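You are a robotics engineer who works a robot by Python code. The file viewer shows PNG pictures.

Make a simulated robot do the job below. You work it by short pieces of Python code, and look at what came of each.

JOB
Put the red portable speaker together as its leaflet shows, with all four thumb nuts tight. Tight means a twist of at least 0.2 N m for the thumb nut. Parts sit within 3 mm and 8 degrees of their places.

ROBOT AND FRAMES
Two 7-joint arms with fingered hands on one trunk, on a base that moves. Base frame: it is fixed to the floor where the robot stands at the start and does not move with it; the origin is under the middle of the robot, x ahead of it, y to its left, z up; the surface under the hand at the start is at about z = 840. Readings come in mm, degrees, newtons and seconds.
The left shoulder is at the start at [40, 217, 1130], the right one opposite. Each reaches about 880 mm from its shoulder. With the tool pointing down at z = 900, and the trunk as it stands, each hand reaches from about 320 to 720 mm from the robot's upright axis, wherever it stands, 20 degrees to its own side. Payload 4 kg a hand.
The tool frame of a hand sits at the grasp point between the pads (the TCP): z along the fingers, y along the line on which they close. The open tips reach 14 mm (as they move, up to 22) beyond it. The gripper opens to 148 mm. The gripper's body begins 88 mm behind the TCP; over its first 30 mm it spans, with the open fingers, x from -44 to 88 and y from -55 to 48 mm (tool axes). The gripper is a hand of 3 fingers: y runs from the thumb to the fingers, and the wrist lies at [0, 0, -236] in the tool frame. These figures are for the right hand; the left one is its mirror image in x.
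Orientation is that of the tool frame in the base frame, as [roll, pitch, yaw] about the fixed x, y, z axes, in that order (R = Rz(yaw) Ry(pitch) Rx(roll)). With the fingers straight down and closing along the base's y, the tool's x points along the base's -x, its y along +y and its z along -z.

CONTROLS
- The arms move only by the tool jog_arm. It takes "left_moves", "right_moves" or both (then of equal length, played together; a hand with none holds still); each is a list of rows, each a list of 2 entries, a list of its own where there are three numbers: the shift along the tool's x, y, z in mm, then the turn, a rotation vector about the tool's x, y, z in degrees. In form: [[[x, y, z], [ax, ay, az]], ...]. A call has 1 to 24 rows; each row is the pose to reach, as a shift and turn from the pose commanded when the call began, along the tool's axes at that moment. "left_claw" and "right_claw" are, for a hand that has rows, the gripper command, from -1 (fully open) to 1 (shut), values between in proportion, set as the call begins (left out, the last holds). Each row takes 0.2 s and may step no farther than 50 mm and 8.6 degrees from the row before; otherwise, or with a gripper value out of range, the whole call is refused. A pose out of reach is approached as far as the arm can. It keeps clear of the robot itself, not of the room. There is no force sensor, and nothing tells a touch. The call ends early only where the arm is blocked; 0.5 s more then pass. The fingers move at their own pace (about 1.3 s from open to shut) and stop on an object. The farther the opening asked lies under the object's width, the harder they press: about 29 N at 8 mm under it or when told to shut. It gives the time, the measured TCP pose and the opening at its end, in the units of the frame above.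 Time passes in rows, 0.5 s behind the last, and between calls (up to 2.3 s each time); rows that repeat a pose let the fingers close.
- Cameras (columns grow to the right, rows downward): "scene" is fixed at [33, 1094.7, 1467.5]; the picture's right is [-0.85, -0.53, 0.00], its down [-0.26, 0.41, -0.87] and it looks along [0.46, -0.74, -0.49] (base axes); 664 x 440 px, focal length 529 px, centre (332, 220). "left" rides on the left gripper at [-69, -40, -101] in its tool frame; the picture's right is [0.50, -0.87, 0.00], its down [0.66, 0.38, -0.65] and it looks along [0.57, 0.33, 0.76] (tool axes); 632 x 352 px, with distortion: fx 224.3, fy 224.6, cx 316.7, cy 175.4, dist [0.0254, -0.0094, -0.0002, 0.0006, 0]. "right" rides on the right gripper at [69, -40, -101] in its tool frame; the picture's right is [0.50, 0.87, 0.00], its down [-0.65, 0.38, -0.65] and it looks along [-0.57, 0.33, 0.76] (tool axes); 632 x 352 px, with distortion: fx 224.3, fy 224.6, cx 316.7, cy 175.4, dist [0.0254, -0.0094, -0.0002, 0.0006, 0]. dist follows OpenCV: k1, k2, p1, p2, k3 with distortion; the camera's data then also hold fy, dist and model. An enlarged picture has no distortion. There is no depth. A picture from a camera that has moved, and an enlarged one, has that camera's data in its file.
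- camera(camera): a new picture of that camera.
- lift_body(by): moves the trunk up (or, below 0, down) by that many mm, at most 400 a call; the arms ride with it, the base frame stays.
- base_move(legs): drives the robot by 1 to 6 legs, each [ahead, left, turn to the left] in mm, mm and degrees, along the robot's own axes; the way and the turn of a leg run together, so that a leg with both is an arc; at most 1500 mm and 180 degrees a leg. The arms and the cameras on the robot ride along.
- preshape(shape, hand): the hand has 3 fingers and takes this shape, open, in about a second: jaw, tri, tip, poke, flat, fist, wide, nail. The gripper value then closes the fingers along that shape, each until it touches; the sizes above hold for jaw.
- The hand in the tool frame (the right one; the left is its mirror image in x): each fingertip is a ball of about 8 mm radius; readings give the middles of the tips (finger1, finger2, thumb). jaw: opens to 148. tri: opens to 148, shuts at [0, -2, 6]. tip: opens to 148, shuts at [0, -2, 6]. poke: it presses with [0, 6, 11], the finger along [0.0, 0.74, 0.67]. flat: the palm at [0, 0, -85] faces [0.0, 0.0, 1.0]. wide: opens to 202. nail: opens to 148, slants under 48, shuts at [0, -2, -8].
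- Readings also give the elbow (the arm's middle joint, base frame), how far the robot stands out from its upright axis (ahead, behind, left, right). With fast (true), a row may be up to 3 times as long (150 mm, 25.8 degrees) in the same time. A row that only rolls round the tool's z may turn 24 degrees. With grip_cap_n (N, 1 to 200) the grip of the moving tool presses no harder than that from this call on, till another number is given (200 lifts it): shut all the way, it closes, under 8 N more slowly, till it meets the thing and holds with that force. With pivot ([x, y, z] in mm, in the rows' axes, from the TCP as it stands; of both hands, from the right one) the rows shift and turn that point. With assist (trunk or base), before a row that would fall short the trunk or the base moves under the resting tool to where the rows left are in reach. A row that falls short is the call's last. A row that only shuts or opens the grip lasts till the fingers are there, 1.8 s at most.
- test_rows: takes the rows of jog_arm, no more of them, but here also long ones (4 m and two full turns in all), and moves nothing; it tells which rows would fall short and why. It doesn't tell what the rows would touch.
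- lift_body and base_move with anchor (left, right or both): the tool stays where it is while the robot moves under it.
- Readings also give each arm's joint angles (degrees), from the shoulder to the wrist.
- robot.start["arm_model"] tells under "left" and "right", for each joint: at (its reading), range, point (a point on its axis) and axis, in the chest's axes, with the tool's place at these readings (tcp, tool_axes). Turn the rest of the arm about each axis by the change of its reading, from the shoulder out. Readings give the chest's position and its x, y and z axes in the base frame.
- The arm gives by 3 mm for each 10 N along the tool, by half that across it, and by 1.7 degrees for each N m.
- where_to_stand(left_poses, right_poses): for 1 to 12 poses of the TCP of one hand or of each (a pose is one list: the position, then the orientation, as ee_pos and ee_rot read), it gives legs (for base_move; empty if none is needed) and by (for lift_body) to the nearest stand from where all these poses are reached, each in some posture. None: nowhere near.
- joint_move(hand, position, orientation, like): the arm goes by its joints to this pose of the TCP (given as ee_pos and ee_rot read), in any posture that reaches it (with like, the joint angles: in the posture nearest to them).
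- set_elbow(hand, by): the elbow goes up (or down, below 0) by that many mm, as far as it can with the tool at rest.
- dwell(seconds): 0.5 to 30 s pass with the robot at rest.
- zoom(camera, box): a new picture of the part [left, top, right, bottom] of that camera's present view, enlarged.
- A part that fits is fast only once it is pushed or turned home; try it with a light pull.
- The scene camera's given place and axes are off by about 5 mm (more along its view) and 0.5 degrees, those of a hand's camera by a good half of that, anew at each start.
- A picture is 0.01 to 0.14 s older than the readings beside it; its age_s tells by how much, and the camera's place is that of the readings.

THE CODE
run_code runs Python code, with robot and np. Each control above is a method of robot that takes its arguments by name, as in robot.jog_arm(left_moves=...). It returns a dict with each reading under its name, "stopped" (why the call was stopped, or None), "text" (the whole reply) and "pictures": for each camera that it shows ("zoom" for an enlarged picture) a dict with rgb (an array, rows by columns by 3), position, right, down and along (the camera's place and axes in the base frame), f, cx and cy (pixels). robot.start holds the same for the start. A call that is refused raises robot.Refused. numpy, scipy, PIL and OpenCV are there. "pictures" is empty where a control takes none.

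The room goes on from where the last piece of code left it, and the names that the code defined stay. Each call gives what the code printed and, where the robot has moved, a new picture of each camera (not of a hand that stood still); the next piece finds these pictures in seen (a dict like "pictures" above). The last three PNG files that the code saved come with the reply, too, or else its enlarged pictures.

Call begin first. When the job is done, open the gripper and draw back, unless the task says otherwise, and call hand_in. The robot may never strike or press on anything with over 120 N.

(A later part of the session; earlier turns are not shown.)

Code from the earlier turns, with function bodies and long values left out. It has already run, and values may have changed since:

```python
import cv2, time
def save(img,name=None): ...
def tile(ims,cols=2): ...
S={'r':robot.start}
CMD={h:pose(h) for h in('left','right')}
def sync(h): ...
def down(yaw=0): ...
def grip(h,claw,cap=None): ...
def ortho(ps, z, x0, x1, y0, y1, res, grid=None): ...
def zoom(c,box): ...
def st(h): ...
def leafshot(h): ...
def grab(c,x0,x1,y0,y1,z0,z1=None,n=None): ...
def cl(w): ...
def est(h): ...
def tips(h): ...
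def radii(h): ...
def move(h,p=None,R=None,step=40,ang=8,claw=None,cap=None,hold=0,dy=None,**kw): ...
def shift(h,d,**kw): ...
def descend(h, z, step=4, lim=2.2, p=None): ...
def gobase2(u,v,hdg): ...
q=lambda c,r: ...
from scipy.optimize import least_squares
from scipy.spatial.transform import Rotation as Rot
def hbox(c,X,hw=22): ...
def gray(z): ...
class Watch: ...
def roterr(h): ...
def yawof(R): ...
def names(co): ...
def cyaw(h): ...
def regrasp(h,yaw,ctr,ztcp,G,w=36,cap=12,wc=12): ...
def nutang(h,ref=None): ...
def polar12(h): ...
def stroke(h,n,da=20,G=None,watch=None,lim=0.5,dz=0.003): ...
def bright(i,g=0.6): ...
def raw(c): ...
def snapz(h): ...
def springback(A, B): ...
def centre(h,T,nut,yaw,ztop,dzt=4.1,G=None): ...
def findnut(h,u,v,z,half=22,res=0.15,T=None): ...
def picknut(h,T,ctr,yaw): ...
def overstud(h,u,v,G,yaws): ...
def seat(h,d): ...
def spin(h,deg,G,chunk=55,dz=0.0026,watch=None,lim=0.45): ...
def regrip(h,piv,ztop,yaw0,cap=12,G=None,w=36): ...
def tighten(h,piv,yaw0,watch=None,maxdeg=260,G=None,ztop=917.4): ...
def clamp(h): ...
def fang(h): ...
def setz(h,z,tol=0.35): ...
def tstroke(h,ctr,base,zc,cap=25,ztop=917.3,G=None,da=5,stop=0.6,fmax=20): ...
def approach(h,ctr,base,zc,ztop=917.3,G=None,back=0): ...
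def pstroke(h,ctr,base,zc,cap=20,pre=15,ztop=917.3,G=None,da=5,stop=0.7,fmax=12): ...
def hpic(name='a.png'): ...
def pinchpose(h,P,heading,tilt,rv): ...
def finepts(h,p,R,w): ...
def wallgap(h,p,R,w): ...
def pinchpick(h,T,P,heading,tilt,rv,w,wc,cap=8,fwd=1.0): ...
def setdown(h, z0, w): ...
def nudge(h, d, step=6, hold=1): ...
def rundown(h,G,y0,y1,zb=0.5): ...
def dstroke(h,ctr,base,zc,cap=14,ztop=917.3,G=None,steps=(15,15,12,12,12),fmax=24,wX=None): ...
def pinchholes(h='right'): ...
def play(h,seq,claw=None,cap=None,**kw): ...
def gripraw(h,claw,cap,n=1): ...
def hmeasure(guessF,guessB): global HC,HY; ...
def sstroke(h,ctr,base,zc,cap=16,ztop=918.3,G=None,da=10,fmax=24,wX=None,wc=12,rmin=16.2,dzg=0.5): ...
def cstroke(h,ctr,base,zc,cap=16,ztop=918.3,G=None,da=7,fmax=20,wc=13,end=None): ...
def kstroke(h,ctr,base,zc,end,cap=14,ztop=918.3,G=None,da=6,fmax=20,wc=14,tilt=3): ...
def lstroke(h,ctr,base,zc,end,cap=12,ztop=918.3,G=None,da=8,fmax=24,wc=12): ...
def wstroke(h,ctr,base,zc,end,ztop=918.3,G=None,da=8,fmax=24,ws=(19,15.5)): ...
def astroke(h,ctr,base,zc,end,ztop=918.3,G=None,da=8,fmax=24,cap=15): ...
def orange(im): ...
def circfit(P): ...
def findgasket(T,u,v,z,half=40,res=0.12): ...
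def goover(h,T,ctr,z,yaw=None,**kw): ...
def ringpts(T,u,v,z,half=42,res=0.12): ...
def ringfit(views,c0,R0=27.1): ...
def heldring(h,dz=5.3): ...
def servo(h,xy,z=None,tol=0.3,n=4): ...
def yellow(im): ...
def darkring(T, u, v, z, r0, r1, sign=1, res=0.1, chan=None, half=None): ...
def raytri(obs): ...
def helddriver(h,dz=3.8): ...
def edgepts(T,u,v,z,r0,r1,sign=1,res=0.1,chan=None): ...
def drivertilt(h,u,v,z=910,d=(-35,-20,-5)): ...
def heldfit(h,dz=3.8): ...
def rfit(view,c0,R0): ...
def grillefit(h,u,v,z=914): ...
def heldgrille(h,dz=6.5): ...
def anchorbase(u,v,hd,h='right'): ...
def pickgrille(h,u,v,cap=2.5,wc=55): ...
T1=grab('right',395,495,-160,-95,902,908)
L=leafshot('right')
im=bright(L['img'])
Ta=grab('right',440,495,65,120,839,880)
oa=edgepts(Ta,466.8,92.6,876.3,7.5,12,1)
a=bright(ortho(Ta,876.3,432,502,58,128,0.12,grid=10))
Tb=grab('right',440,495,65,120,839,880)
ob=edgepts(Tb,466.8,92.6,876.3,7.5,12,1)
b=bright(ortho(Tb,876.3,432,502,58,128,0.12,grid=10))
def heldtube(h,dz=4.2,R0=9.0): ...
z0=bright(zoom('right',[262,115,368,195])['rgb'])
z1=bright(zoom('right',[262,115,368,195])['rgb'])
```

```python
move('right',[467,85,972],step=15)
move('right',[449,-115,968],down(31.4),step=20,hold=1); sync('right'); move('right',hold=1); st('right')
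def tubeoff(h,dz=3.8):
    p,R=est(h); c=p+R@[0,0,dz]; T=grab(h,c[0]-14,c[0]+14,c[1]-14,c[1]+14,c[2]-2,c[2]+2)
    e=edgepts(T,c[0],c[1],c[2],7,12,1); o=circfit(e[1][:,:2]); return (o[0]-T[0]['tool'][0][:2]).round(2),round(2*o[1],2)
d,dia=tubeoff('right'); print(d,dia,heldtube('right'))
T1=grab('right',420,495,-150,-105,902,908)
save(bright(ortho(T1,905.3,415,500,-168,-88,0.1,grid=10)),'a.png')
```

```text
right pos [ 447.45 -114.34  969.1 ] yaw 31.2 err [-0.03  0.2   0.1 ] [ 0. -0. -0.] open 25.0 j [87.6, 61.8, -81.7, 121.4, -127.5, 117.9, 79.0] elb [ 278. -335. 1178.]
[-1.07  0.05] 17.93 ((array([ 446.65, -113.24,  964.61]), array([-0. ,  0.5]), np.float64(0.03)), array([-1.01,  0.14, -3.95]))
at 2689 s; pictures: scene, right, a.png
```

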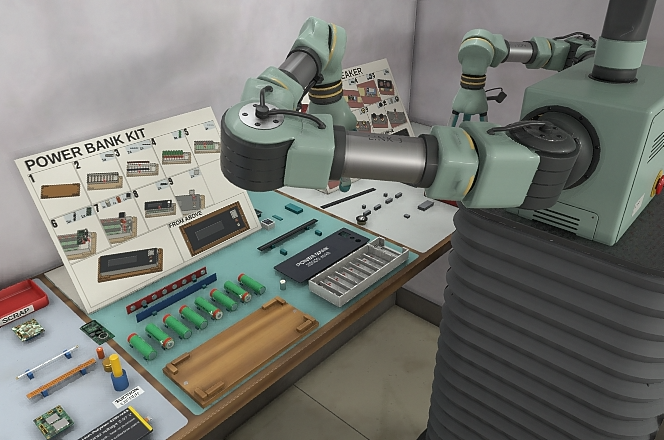

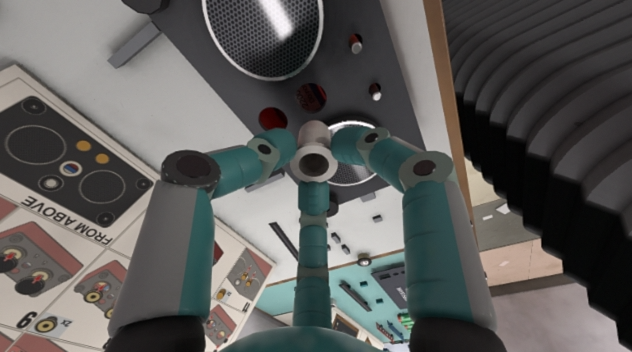

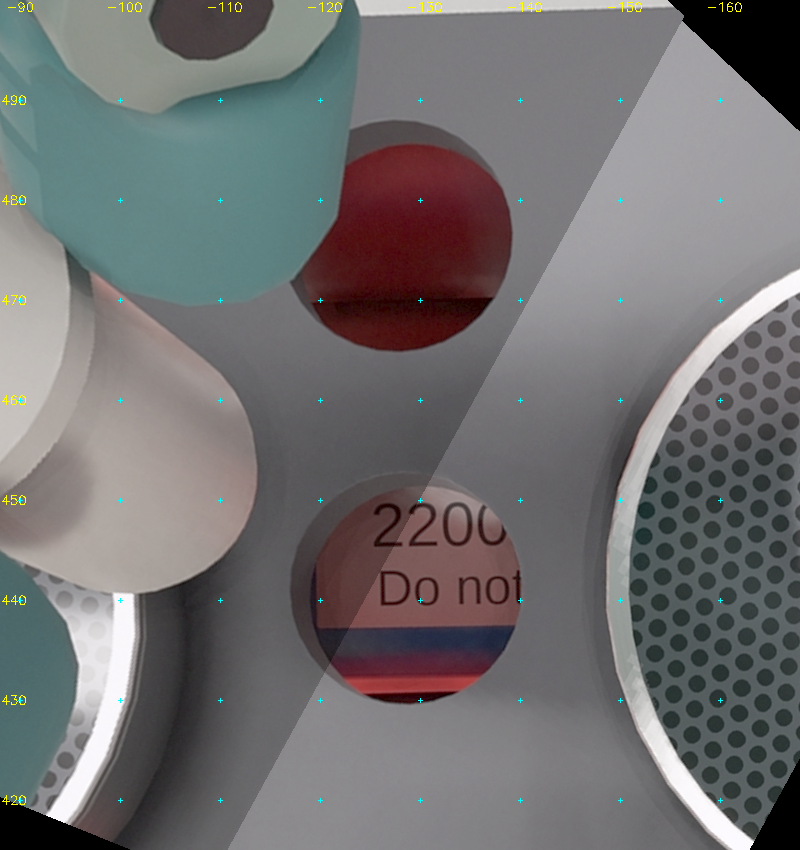

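```python
tg=np.array([441.2,-128.6])-d
print(servo('right',tg,958,n=2)); print(servo('right',tg,948.5,n=4))
z0=bright(zoom('right',[262,95,368,185])['rgb'])
ok=descend('right',CMD['right'][0][2]-6,step=1.5,lim=2.0)
print(est('right')[0].round(1),heldtube('right'),radii('right'))
z1=bright(zoom('right',[262,95,368,185])['rgb'])
save(tile([z0,z1],2),'a.png')
```

```text
[ 442.55 -128.4   958.26]
[ 441.9  -128.05  947.83]
descended [(946.9, -0.2), (945.4, -0.1), (943.9, -0.2), (942.4, 1.2)]
[ 442.6 -128.   943.1] ((array([ 441.62, -127.75,  939.07]), array([-1. , -0.1]), np.float64(0.02)), array([-1.01,  0.27, -4.  ])) [19.6 18.1 17.9]
at 2695 s; pictures: scene, right, a.png
```

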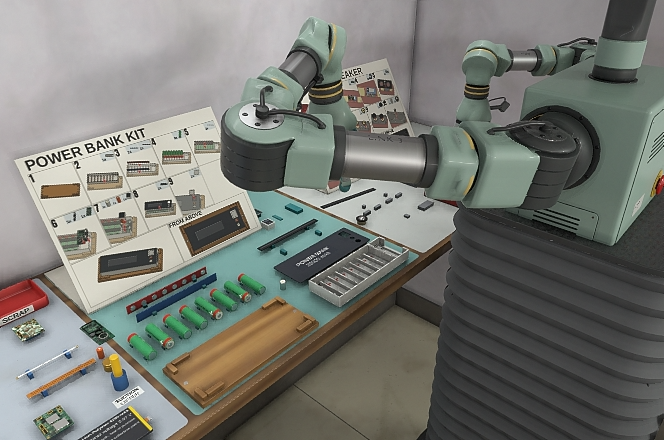

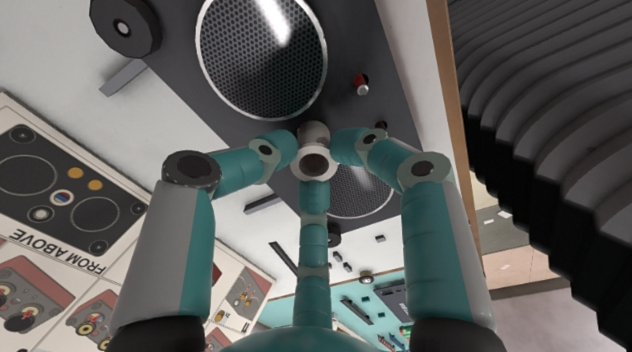

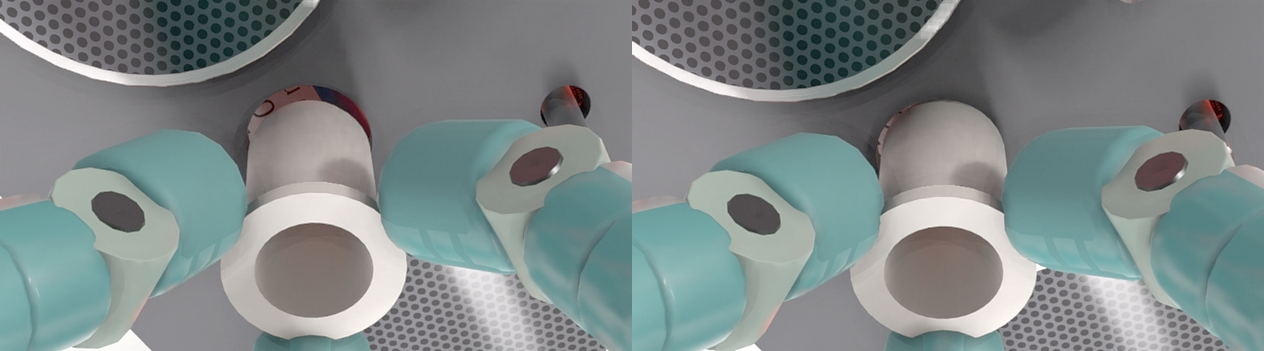

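```python
shift('right',[0,0,2.5]); shift('right',[0.85,-0.35,0],hold=1)
z0=bright(zoom('right',[275,105,355,165])['rgb']); print(est('right')[0].round(2))
ok=descend('right',CMD['right'][0][2]-6,step=1.5,lim=2.2)
print(est('right')[0].round(1),heldtube('right'),radii('right'))
z1=bright(zoom('right',[275,105,355,165])['rgb'])
save(tile([z0,z1],2),'a.png')
```

```text
[ 443.49 -128.73  944.18]
descended [(943.4, 1.1), (941.9, 0.9), (940.4, -0.1), (938.9, 0.9)]
[ 443.6 -128.8  939.1] ((array([ 442.52, -129.28,  935.22]), array([0.8, 0.2]), np.float64(0.01)), array([-1.05, -0.45, -3.86])) [16.7 16.3 16.8]
at 2699 s; pictures: scene, right, a.png
```

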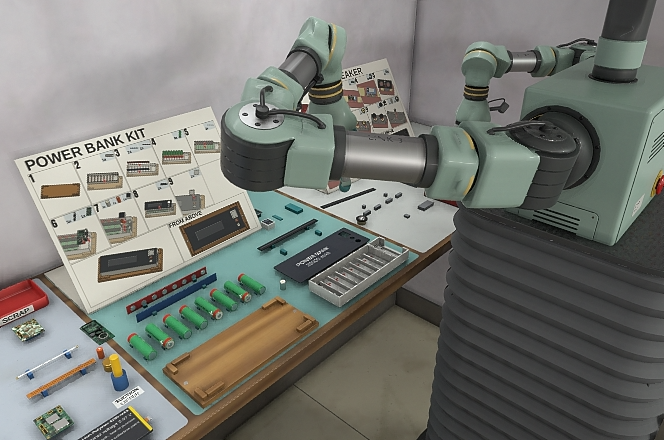

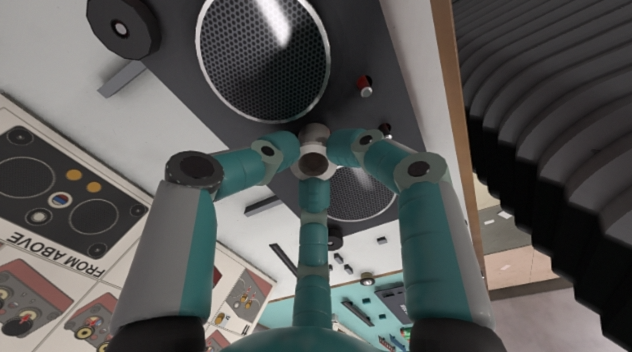

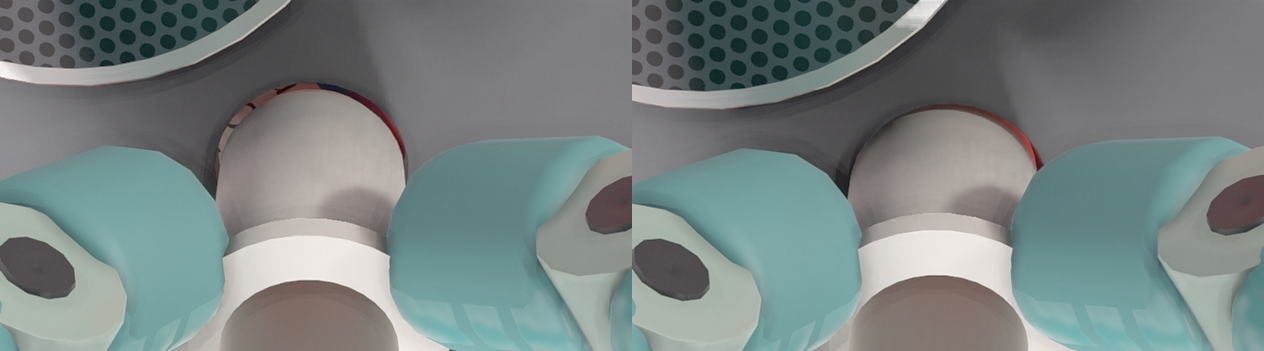

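```python
shift('right',[-0.6,0.2,0])
ok=descend('right',CMD['right'][0][2]-6.5,step=2.2,lim=2.5)
print(est('right')[0].round(1),radii('right'))
grip('right',cl(38),cap=4); move('right',hold=1)
shift('right',[0,0,15],step=8,hold=1)
T1=grab('right',420,495,-150,-105,902,910)
print(rfit(edgepts(T1,441.2,-128.6,907.5,7,12,1),[441.2,-128.6,907.5],9.0))
save(bright(ortho(T1,907.3,415,500,-168,-88,0.1,grid=10)),'a.png')
```

```text
descended [(936.7, -0.3), (934.5, -0.4), (932.4, -0.7)]
[ 443.5 -129.6  931.8] [16.7 16.3 16.8]
(array([ 440.95, -129.14,  907.5 ]), array([ 0. , -0.3]), np.float64(0.04))
at 2704 s; pictures: scene, right, a.png
```

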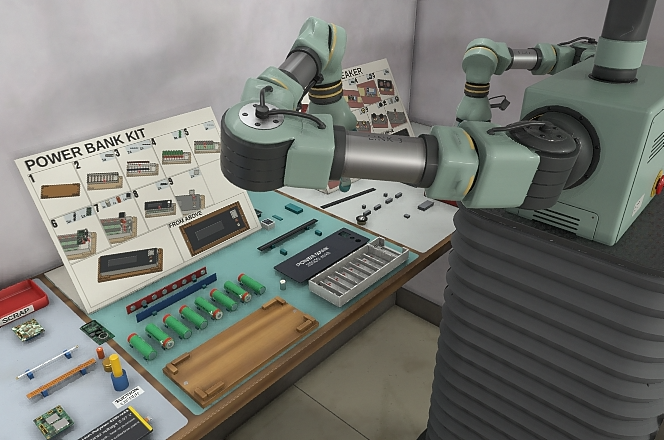

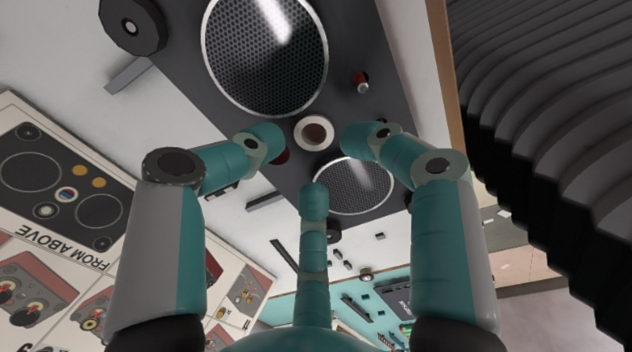

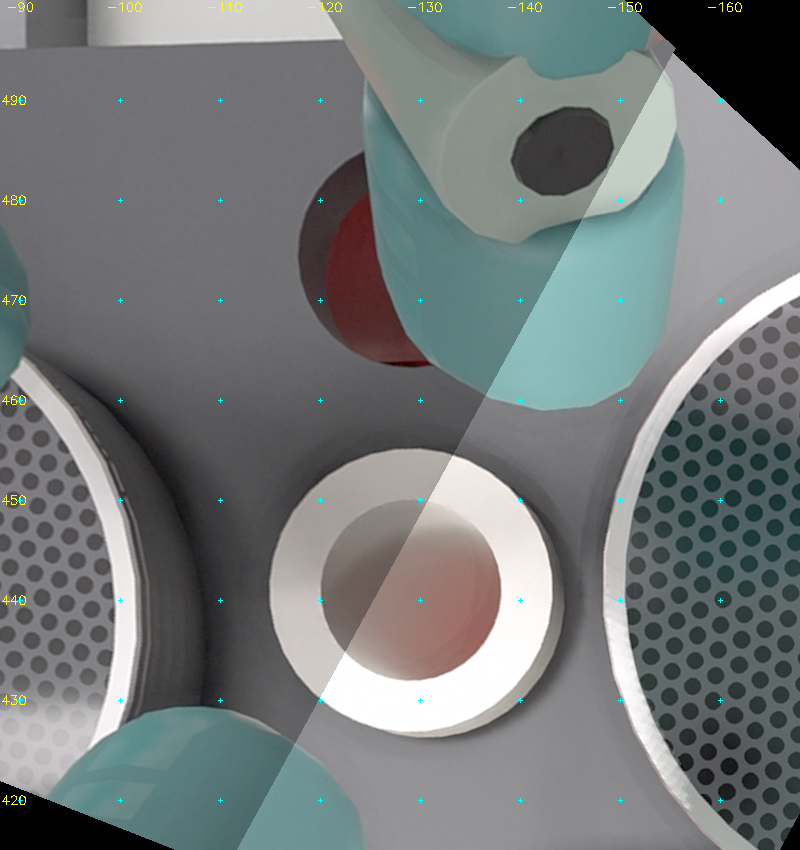

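```python
grip('right',cl(0),cap=8)
print(servo('right',[441.1,-128.8],928,n=2))
ok=descend('right',CMD['right'][0][2]-10,step=2.5,lim=4)
print(est('right')[0].round(1),radii('right'))
shift('right',[0,0,45],step=15,claw=cl(42),hold=1)
move('right',[490,170,960],down(30),step=35,hold=1); sync('right'); st('right')
Ta=grab('right',495,545,185,235,839,860)
a=bright(ortho(Ta,853,485,555,175,245,0.12,grid=10))
move('right',[520,210,895],down(10),step=20,hold=1); st('right')
Tb=grab('right',495,545,185,235,839,860)
b=bright(ortho(Tb,853,485,555,175,245,0.12,grid=10))
save(tile([a,b],2),'a.png')
```

```text
[ 441.17 -128.67  927.9 ]
contact [(926.0, -0.2), (923.5, 2.2), (921.0, 4.2)] [-0.48  0.65  4.24] [ 0.15 -0.13 -0.03]
[ 440.7 -128.   924.6] [7.2 7.  5.7]
right pos [489.5  168.97 960.8 ] yaw 30.2 err [0. 0. 0.] [0. 0. 0.] open 41.1 j [85.7, 16.5, -81.0, 103.2, -134.3, 121.7, 104.3] elb [ 439. -104. 1159.]
right pos [519.32 210.58 893.3 ] yaw 10.0 err [-0.68  0.58 -1.7 ] [-0.1  -0.02  0.  ] open 41.1 j [77.9, 9.0, -81.8, 90.2, -142.3, 118.5, 119.8] elb [ 441.  -55. 1107.]
at 2717 s; pictures: scene, right, a.png
```

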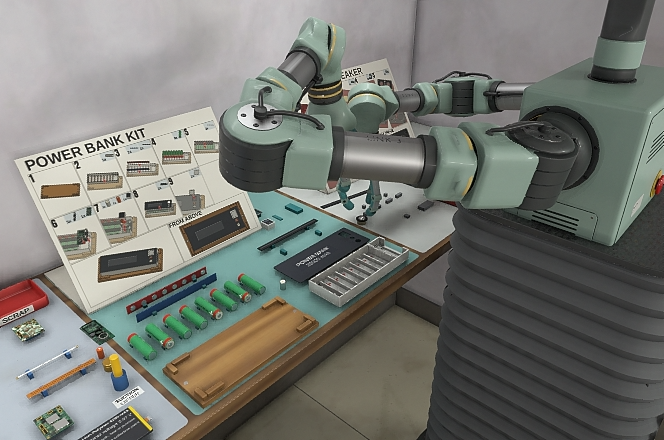

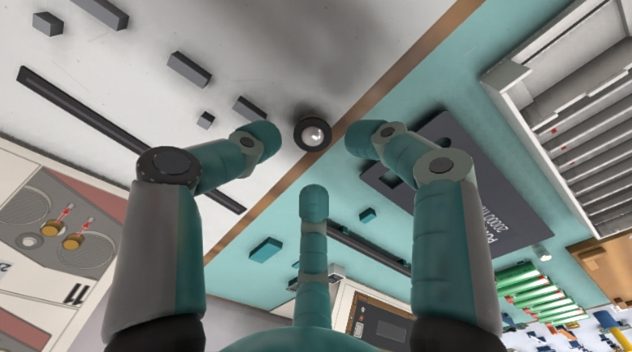

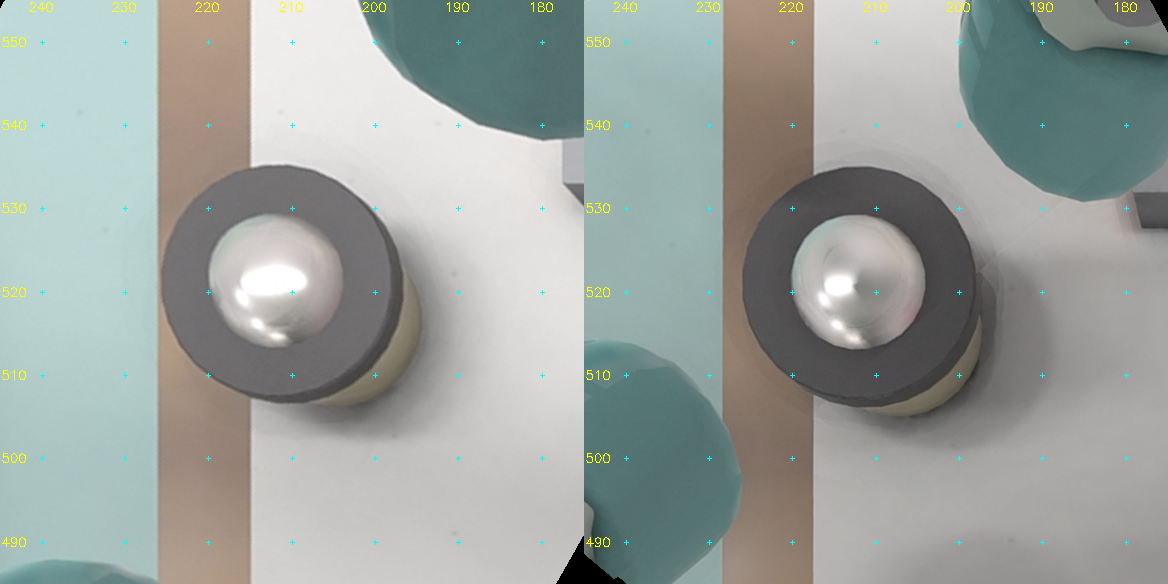

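```python
move('right',[521.3,211.9,870],down(-3),step=12,claw=cl(38),hold=1)
print(servo('right',[521.5,211.7],856.8,n=4)); st('right')
def domefit(h,u,v,z,T=None):
    T=T or grab(h,u-16,u+16,v-16,v+16,z-2,z+2)
    e=edgepts(T,u,v,z,12.3,15.5,1); Q=e[1]; dv=np.array([u,v])-e[0][:2]; dv/=np.linalg.norm(dv)
    m=(Q[:,:2]-[u,v])@dv>-2
    s=least_squares(lambda x:np.linalg.norm(Q[m,:2]-x,axis=1)-14,[u,v],loss='cauchy',f_scale=0.2)
    return s.x.round(2),(s.x-T[0]['tool'][0][:2]).round(2),int(m.sum()),round(s.cost,2),T
print(domefit('right',521.3,211.9,853)[:4])
z0=bright(zoom('right',[262,115,368,195])['rgb'])
grip('right',cl(20),cap=3); move('right',hold=3)
p0=est('right')[0]; print(p0.round(1), radii('right'),S['r']['right_opening'])
shift('right',[0,0,12],step=4,hold=1)
p=est('right')[0]; dzt=p0[2]-853; print(dzt,domefit('right',p[0],p[1],p[2]-dzt)[:4],radii('right'))
z1=bright(zoom('right',[262,115,368,195])['rgb'])
save(tile([z0,z1],2),'a.png')
```

```text
[521.56 211.48 856.56]
right pos [522.13 211.38 856.8 ] yaw -3.0 err [ 1.27  0.53 -1.27] [-0.11 -0.09 -0.  ] open 37.9 j [73.8, 8.7, -82.8, 88.4, -144.7, 115.3, 133.1] elb [ 431.  -54. 1083.]
(array([522.1 , 211.61]), array([0.55, 0.13]), 36, np.float64(0.05))
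[521.5 211.5 856.5] [20.1 20.  19.8] 24.3
3.5110312257359055 (array([521.99, 211.9 ]), array([ 0.42, -0.31]), 14, np.float64(0.01)) [20.1 20.  19.8]
at 2723 s; pictures: scene, right, a.png
```

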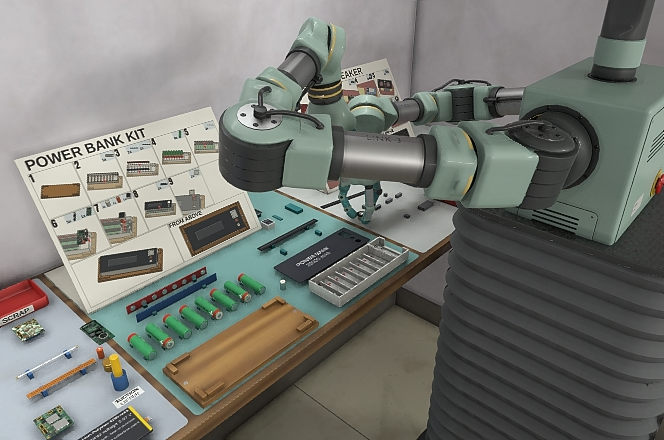

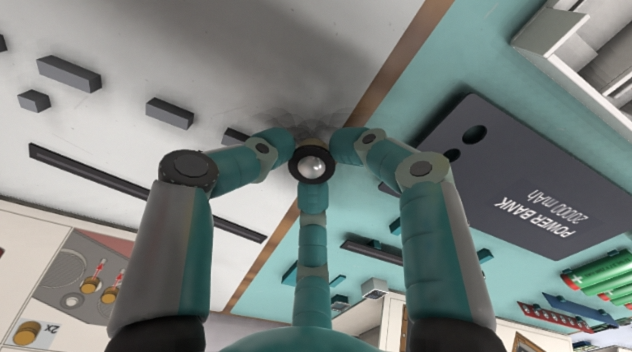

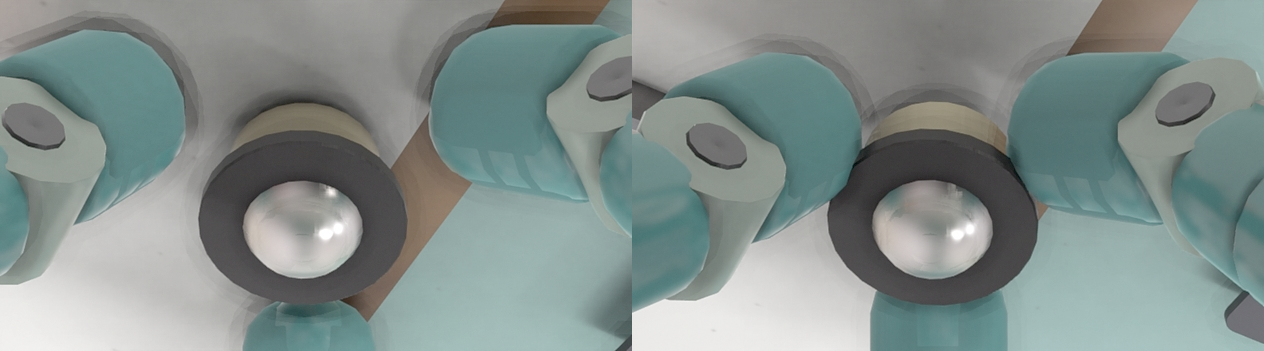

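```python
move('right',[521,200,950],step=15)
move('right',[492,-120,948],down(-5),step=22,hold=1); sync('right'); move('right',hold=1); st('right')
p=est('right')[0]; o=domefit('right',p[0],p[1],p[2]-dzt); print(o[:4],radii('right')); d=o[1]
T1=grab('right',460,495,-145,-110,902,908)
save(bright(ortho(T1,905.3,450,510,-158,-98,0.08,grid=10)),'a.png')
save(bright(zoom('right',[262,85,368,195])['rgb']),'b.png')
```

```text
right pos [ 492.5  -118.17  946.5 ] yaw -4.9 err [0.91 1.18 0.6 ] [ 0.1  -0.01  0.  ] open 25.1 j [82.3, 57.7, -79.1, 111.5, -131.7, 117.2, 109.1] elb [ 299. -323. 1158.]
(array([ 494.98, -117.62]), array([1.82, 0.54]), 29, np.float64(0.35)) [19.7 18.4 20. ]
at 2730 s; pictures: scene, right, a.png, b.png
```

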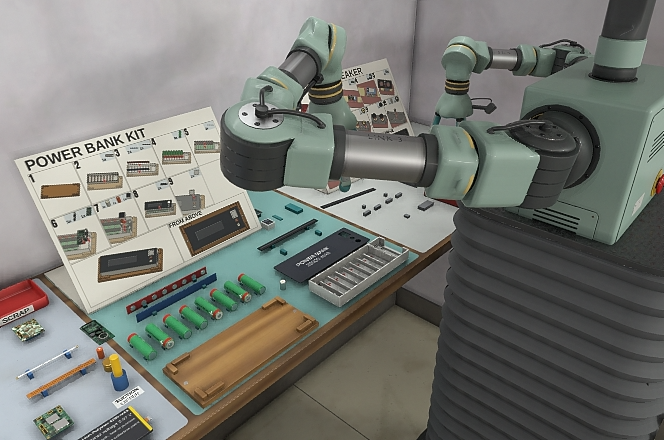

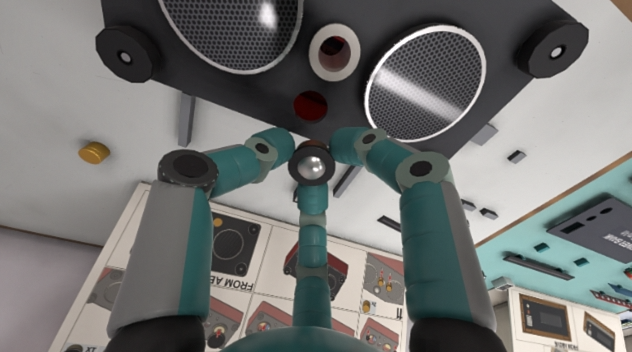

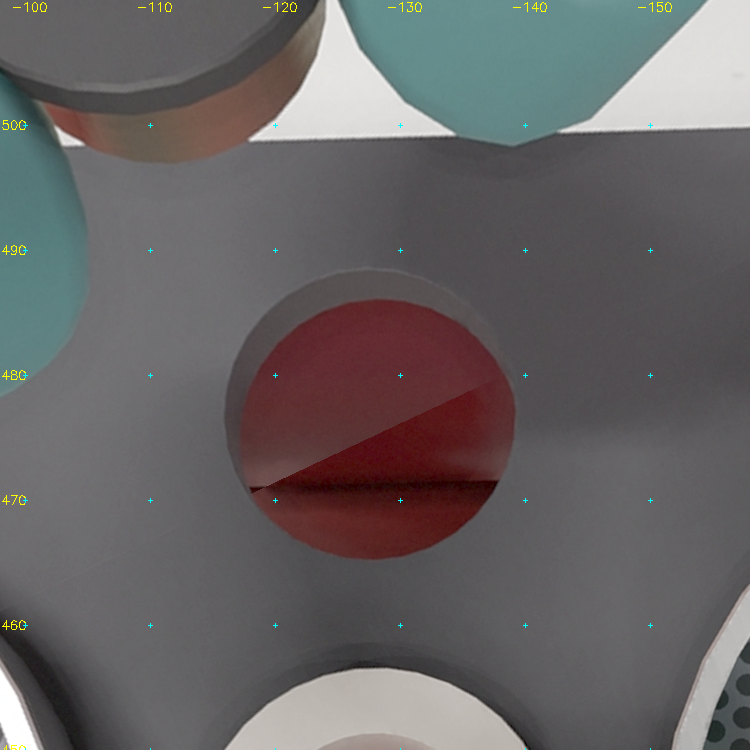

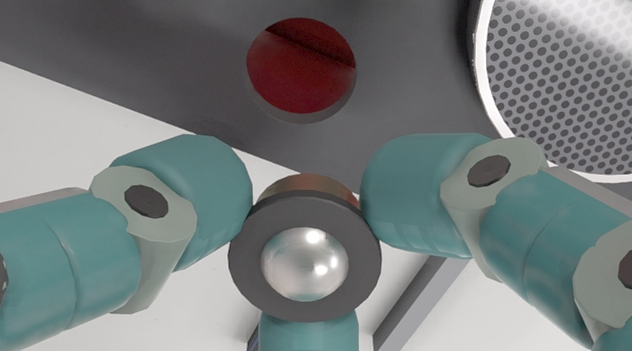

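```python
def tweetfit(h,c,T=None):
    T=T or grab(h,c[0]-17,c[0]+17,c[1]-17,c[1]+17,c[2]-3,c[2]+3)
    e1=edgepts(T,c[0],c[1],c[2],6,10.5,-1); c1=circfit(e1[1][:,:2])[0]
    im=ortho(T,c[2],c1[0]-20,c1[0]+20,c1[1]-20,c1[1]+20,0.06,grid=5)
    return rfit(e1,np.r_[c1,c[2]],8.0),im,T
p=est('right')[0]; o,im,T=tweetfit('right',p+[1.8,0.5,-3.5]); print(o,p,T[0]['position'])
save(bright(im),'a.png')
```

```text
(array([ 495.77, -117.48,  941.79]), array([ 5. , -7.2]), np.float64(1.11)) [ 493.16 -118.17  946.77] [ 416.93 -151.25 1046.85]
at 2730 s; pictures: a.png
```

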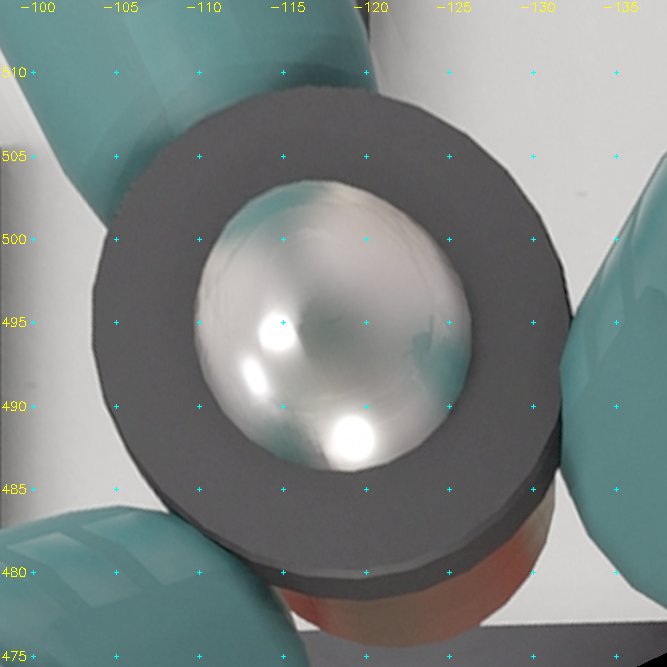

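```python
zp=p[2]-3.5; cpos=T[0]['position']
def pix(P): return np.array([[510-(y-72)*0.06,-100-(x-33)*0.06,zp] for x,y in P])
Qt=pix([(315,86),(400,99),(495,152),(548,220),(568,290),(93,315),(108,228),(165,150),(240,101),(130,462),(200,535),(275,566),(350,578),(450,560),(520,500),(555,440)])
Qb=pix([(305,623),(350,640),(400,647),(455,635),(510,595),(545,540)])
def f(x):
    n=Rot.from_rotvec([x[3],x[4],0]).apply([0,0,1]); out=[]
    for Q,c,R0 in ((Qt,x[:3],14),(Qb,x[:3]-n*x[5],11)):
        d_=Q-cpos; t=((c-cpos)@n)/(d_@n); X=cpos+d_*t[:,None]; out+=list(np.linalg.norm(X-c,axis=1)-R0)
    return np.r_[out,0.3*(x[5]-14)]
s=least_squares(f,np.r_[494.5,-118,zp,0,0,14],x_scale=[1,1,1,.03,.03,1]); n=Rot.from_rotvec([s.x[3],s.x[4],0]).apply([0,0,1])
foot=s.x[:3]-n*s.x[5]; print(s.x[:3]-p,np.degrees(s.x[3:5]),s.x[5],s.fun.round(2),foot-p)
```

```text
[-0.86 -0.79 -0.87] [ 2.95 -2.42] 13.383556893579867 [-0.   -0.    0.2   0.21 -0.14 -0.15  0.02 -0.14 -0.03  0.13  0.12 -0.18 -0.09  0.26  0.   -0.11  0.16 -0.    0.05 -0.01 -0.17 -0.11 -0.18] [ -0.3   -0.1  -14.23]
at 2730 s; pictures: none, as the robot has not moved
```

```python
tg=np.array([477.2,-127.5])
print(servo('right',tg,932,n=2)); print(servo('right',tg,923.0,n=4),radii('right'))
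T=grab('right',458,497,-147,-108,903,923); p=T[0]['tool'][0]
a=bright(ortho(T,p[2]-14.2,457,497,-147.6,-107.6,0.065,grid=5)); b=bright(ortho(T,p[2]-0.9,457,497,-147.6,-107.6,0.065,grid=5))
for im,R0 in ((a,11),(b,14)): cv2.circle(im,(int(20/0.065),int(20/0.065)),int(R0/0.065),(255,0,255),1)
save(tile([a,b],2),'a.png')
```

```text
[ 477.89 -127.13  931.12]
[ 477.4  -127.75  923.47] [20.7 18.4 19.5]
at 2734 s; pictures: scene, right, a.png
```

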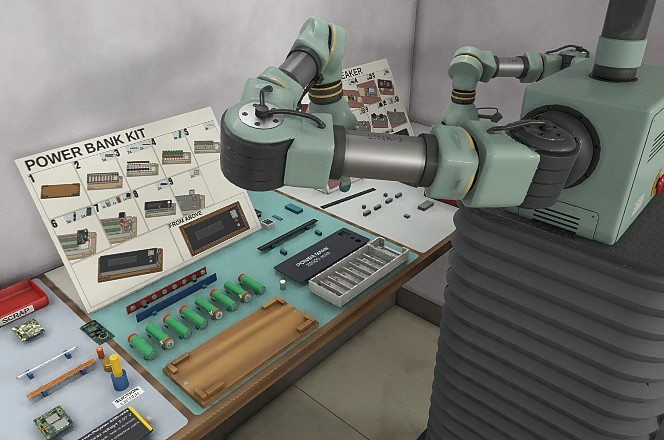

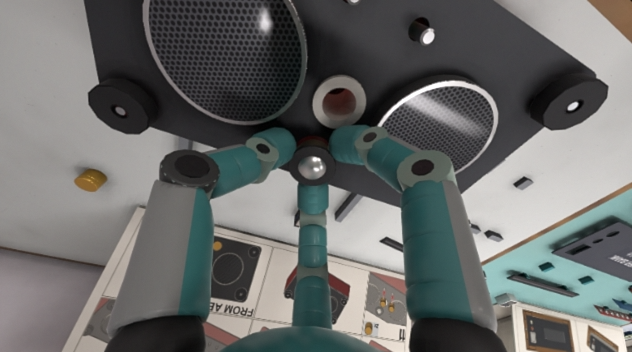

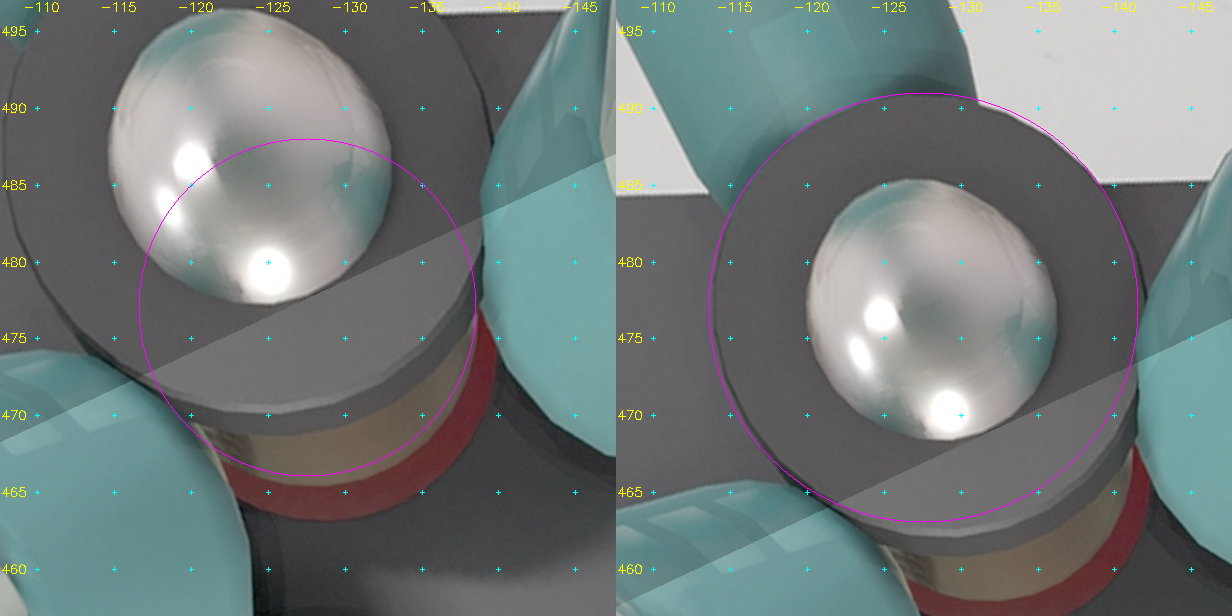

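```python
shift('right',[0,0.15,-1.3],hold=1); print(est('right')[0])
grip('right',cl(33),cap=3); move('right',hold=2)
shift('right',[0,0,18],step=8,hold=1)
T1=grab('right',425,497,-150,-105,902,912)
print(domefit('right',477,-127.6,907.8,T1)[:4])
save(bright(ortho(T1,907.8,420,500,-168,-88,0.1,grid=10)),'a.png')
```

```text
[ 478.08 -127.59  921.61]
(array([ 477.55, -126.94]), array([-0.33,  0.26]), 45, np.float64(1.81))
at 2738 s; pictures: scene, right, a.png
```

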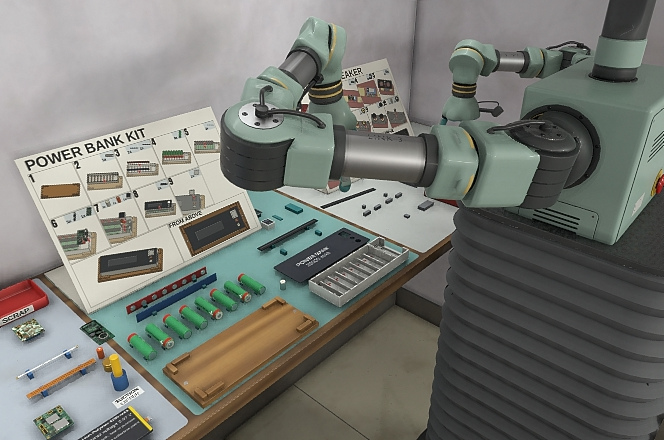

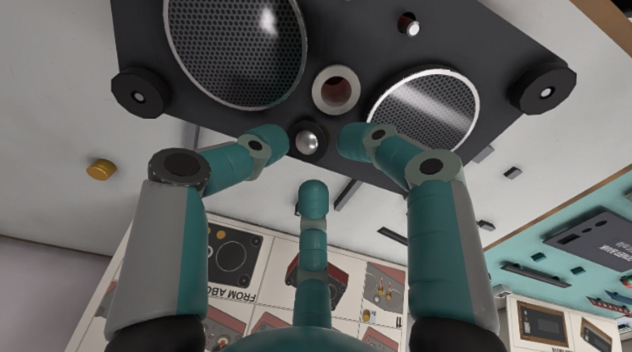

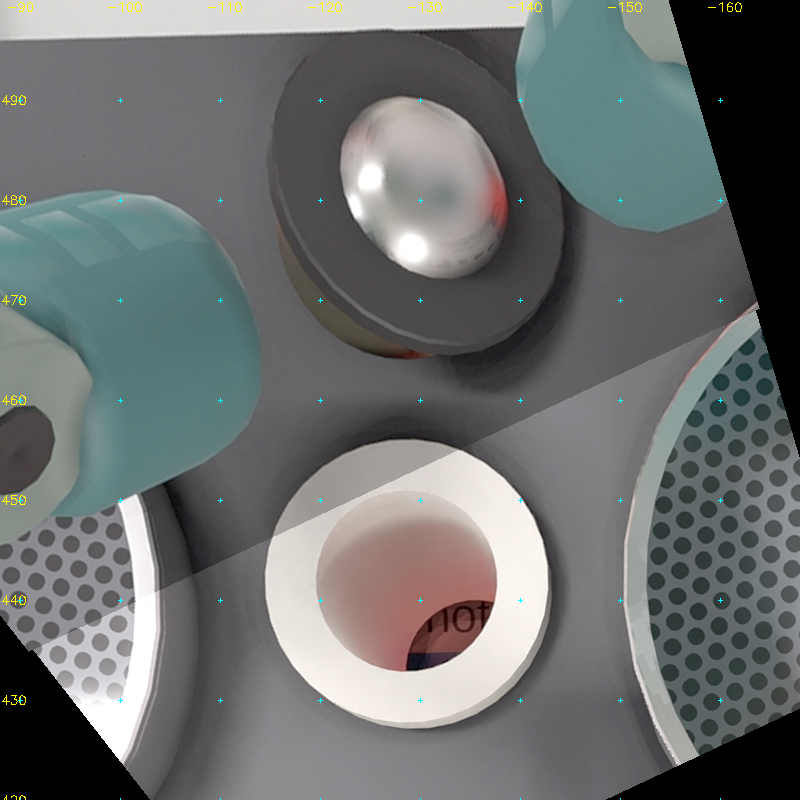

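```python
def flangefit(cpos,Q,c0,R0=14):
    def f(x):
        n=Rot.from_rotvec([x[3],x[4],0]).apply([0,0,1]); d_=Q-cpos; t=((x[:3]-cpos)@n)/(d_@n); X=cpos+d_*t[:,None]; return np.linalg.norm(X-x[:3],axis=1)-R0
    s=least_squares(f,c0,x_scale=[1,1,1,.03,.03]); n=Rot.from_rotvec([s.x[3],s.x[4],0]).apply([0,0,1])
    return s.x[:3].round(1),n.round(3),round(np.degrees(np.arccos(n[2])),1),round(np.degrees(np.arctan2(n[1],n[0])),1),s.fun.std().round(2)
Q=np.array([[500-y*0.1,-88-x*0.1,907.8] for x,y in [(360,30),(420,38),(470,70),(520,130),(560,200),(555,280),(510,327),(450,343),(380,327),(320,270),(280,200),(275,130),(300,62)]])
print(flangefit(T1[0]['position'],Q,[477,-131,913,0.4,0]))
move('right',[470,-128,945],down(75),step=15,hold=1); st('right')
T2=grab('right',455,500,-152,-108,902,920)
save(bright(ortho(T2,913,450,505,-158,-103,0.08,grid=10)),'a.png')
```

```text
(array([ 476.3, -132.1,  915.3]), array([-0.01, -0.53,  0.85]), np.float64(31.9), np.float64(-91.0), np.float64(0.33))
right pos [ 471.42 -127.58  945.6 ] yaw 75.0 err [1.42 0.42 0.6 ] [-0.04  0.22 -0.  ] open 32.9 j [89.8, 61.3, -89.5, 115.8, -125.5, 110.0, 34.1] elb [ 283. -336. 1181.]
at 2741 s; pictures: scene, right, a.png
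```

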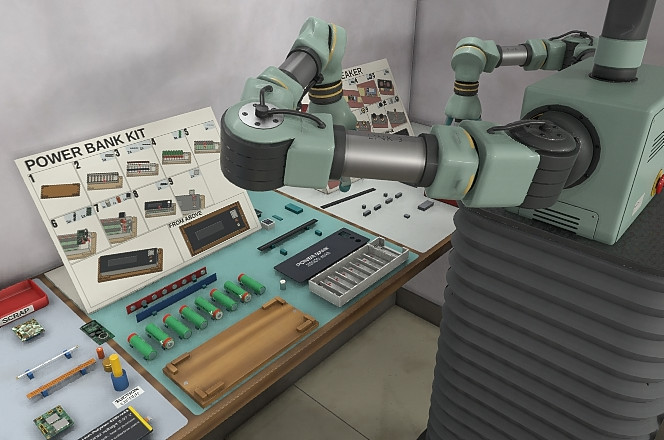

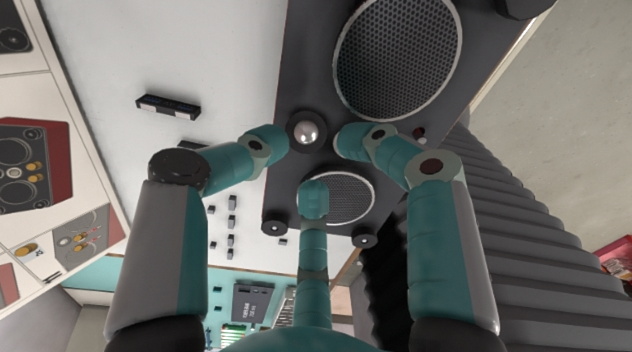

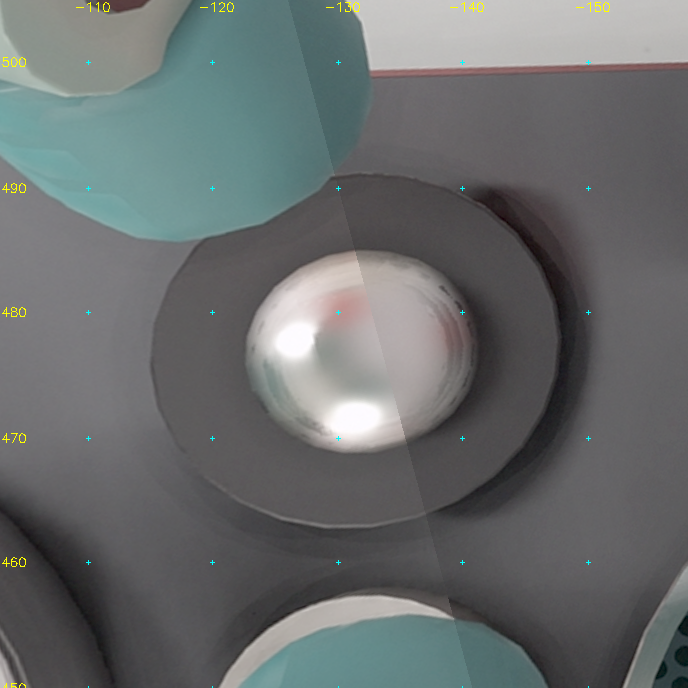

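```python
move('right',[476.6,-144,946],down(59),step=12,claw=cl(24),cap=6,hold=2)
print(servo('right',[476.6,-144.5],941,n=3), tips('right').round(1).tolist())
def shot(): 
    T=grab('right',458,496,-150,-108,905,923); return bright(ortho(T,913,450,505,-158,-103,0.13,grid=10))
ims=[shot()]
descend('right',CMD['right'][0][2]-3.2,step=1.1,lim=1.8); print(est('right')[0].round(1),tips('right').round(1).tolist()); ims.append(shot())
shift('right',[0,2.5,0],step=1.3); print(est('right')[0].round(1),tips('right').round(1).tolist()); ims.append(shot())
save(tile(ims,3),'a.png')
```

```text
[ 476.8  -144.19  940.92] [[460.6, -153.3, 936.4], [477.4, -124.6, 935.6], [494.1, -153.7, 934.8]]
descended [(939.2, 1.0), (938.1, 0.1), (937.0, -0.7)]
[ 476.4 -144.9  937. ] [[460.3, -154.6, 931.7], [477.2, -125.8, 930.9], [493.9, -155.0, 930.1]]
[ 476.5 -141.5  938.6] [[460.4, -151.4, 934.0], [477.2, -122.7, 933.2], [493.9, -151.9, 932.4]]
at 2745 s; pictures: scene, right, a.png
```

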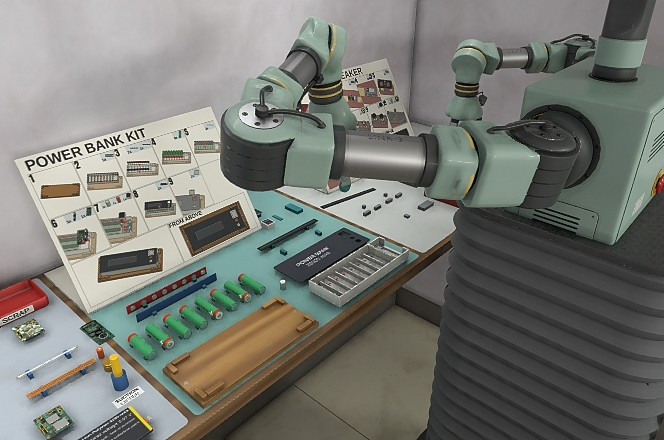

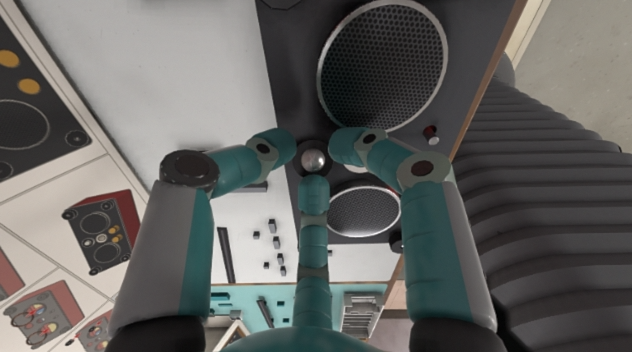

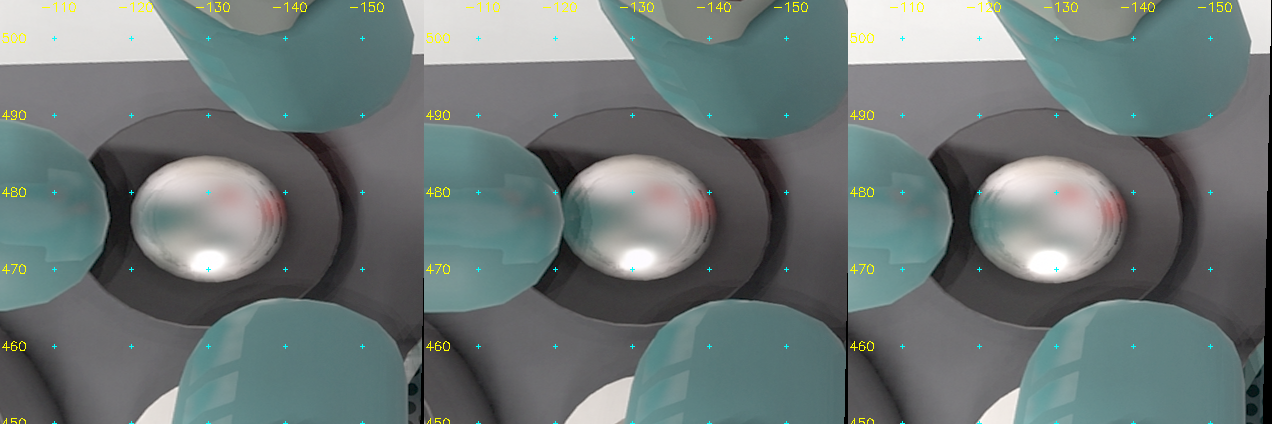

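```python
ims=[]
for k in range(3):
    shift('right',[0,2.2,-0.6 if k<2 else 0],step=1.2); print(est('right')[0].round(1),CMD['right'][0].round(1),tips('right')[1].round(1).tolist()); ims.append(shot())
save(tile(ims,3),'a.png')
```

```text
[ 476.5 -139.8  937.4] [ 476.2 -140.9  936.4] [477.5, -121.0, 932.3]
[ 476.2 -137.8  937.1] [ 476.2 -138.7  935.8] [476.5, -118.8, 931.1]
[ 476.  -135.6  936.5] [ 476.2 -136.5  935.8] [476.9, -115.9, 931.2]
at 2747 s; pictures: scene, right, a.png
```

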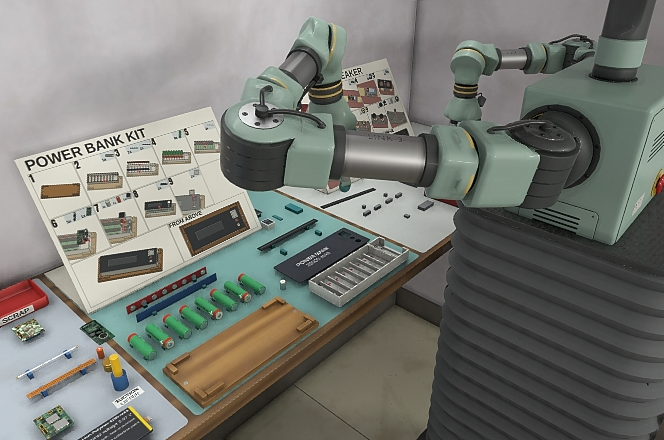

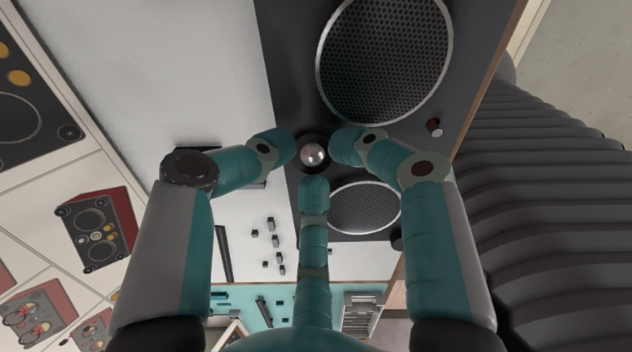

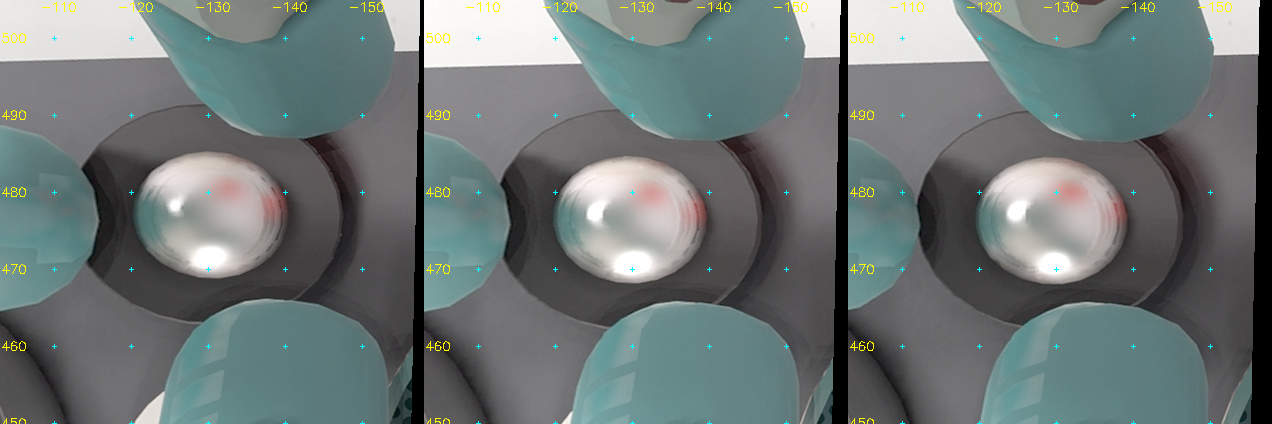

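```python
Q2=np.array([[505-y*0.08,-103-x*0.08,913] for x,y in [(360,173),(450,186),(520,235),(558,320),(545,410),(490,480),(420,517),(340,527),(260,513),(190,465),(152,375),(160,305),(200,240)]])
print(flangefit(T2[0]['position'],Q2,[477,-131,913,0.4,0]))
def f(x):
    n=Rot.from_rotvec([x[3],x[4],0]).apply([0,0,1]); out=[]
    for cpos,QQ in ((T1[0]['position'],Q),(T2[0]['position'],Q2)):
        d_=QQ-cpos; t=((x[:3]-cpos)@n)/(d_@n); X=cpos+d_*t[:,None]; out+=list(np.linalg.norm(X-x[:3],axis=1)-14)
    return np.array(out)
s=least_squares(f,[477,-131,913,0.4,0],x_scale=[1,1,1,.03,.03]); print(s.x[:3],np.degrees(s.x[3:]),s.fun.std())
shift('right',[0,0,6]); move('right',[476.5,-143,942],step=8,hold=1)
save(bright(zoom('right',[272,125,356,200])['rgb']),'a.png')
save(bright(zoom('left',[280,215,340,275])['rgb']),'b.png')
```

```text
(array([ 477.3, -133.7,  915.3]), array([ 0.01, -0.54,  0.84]), np.float64(32.3), np.float64(-89.4), np.float64(0.08))
[ 477.11 -132.1   913.52] [30.75 -1.41] 0.4258477638576563
at 2749 s; pictures: scene, right, a.png, b.png
```

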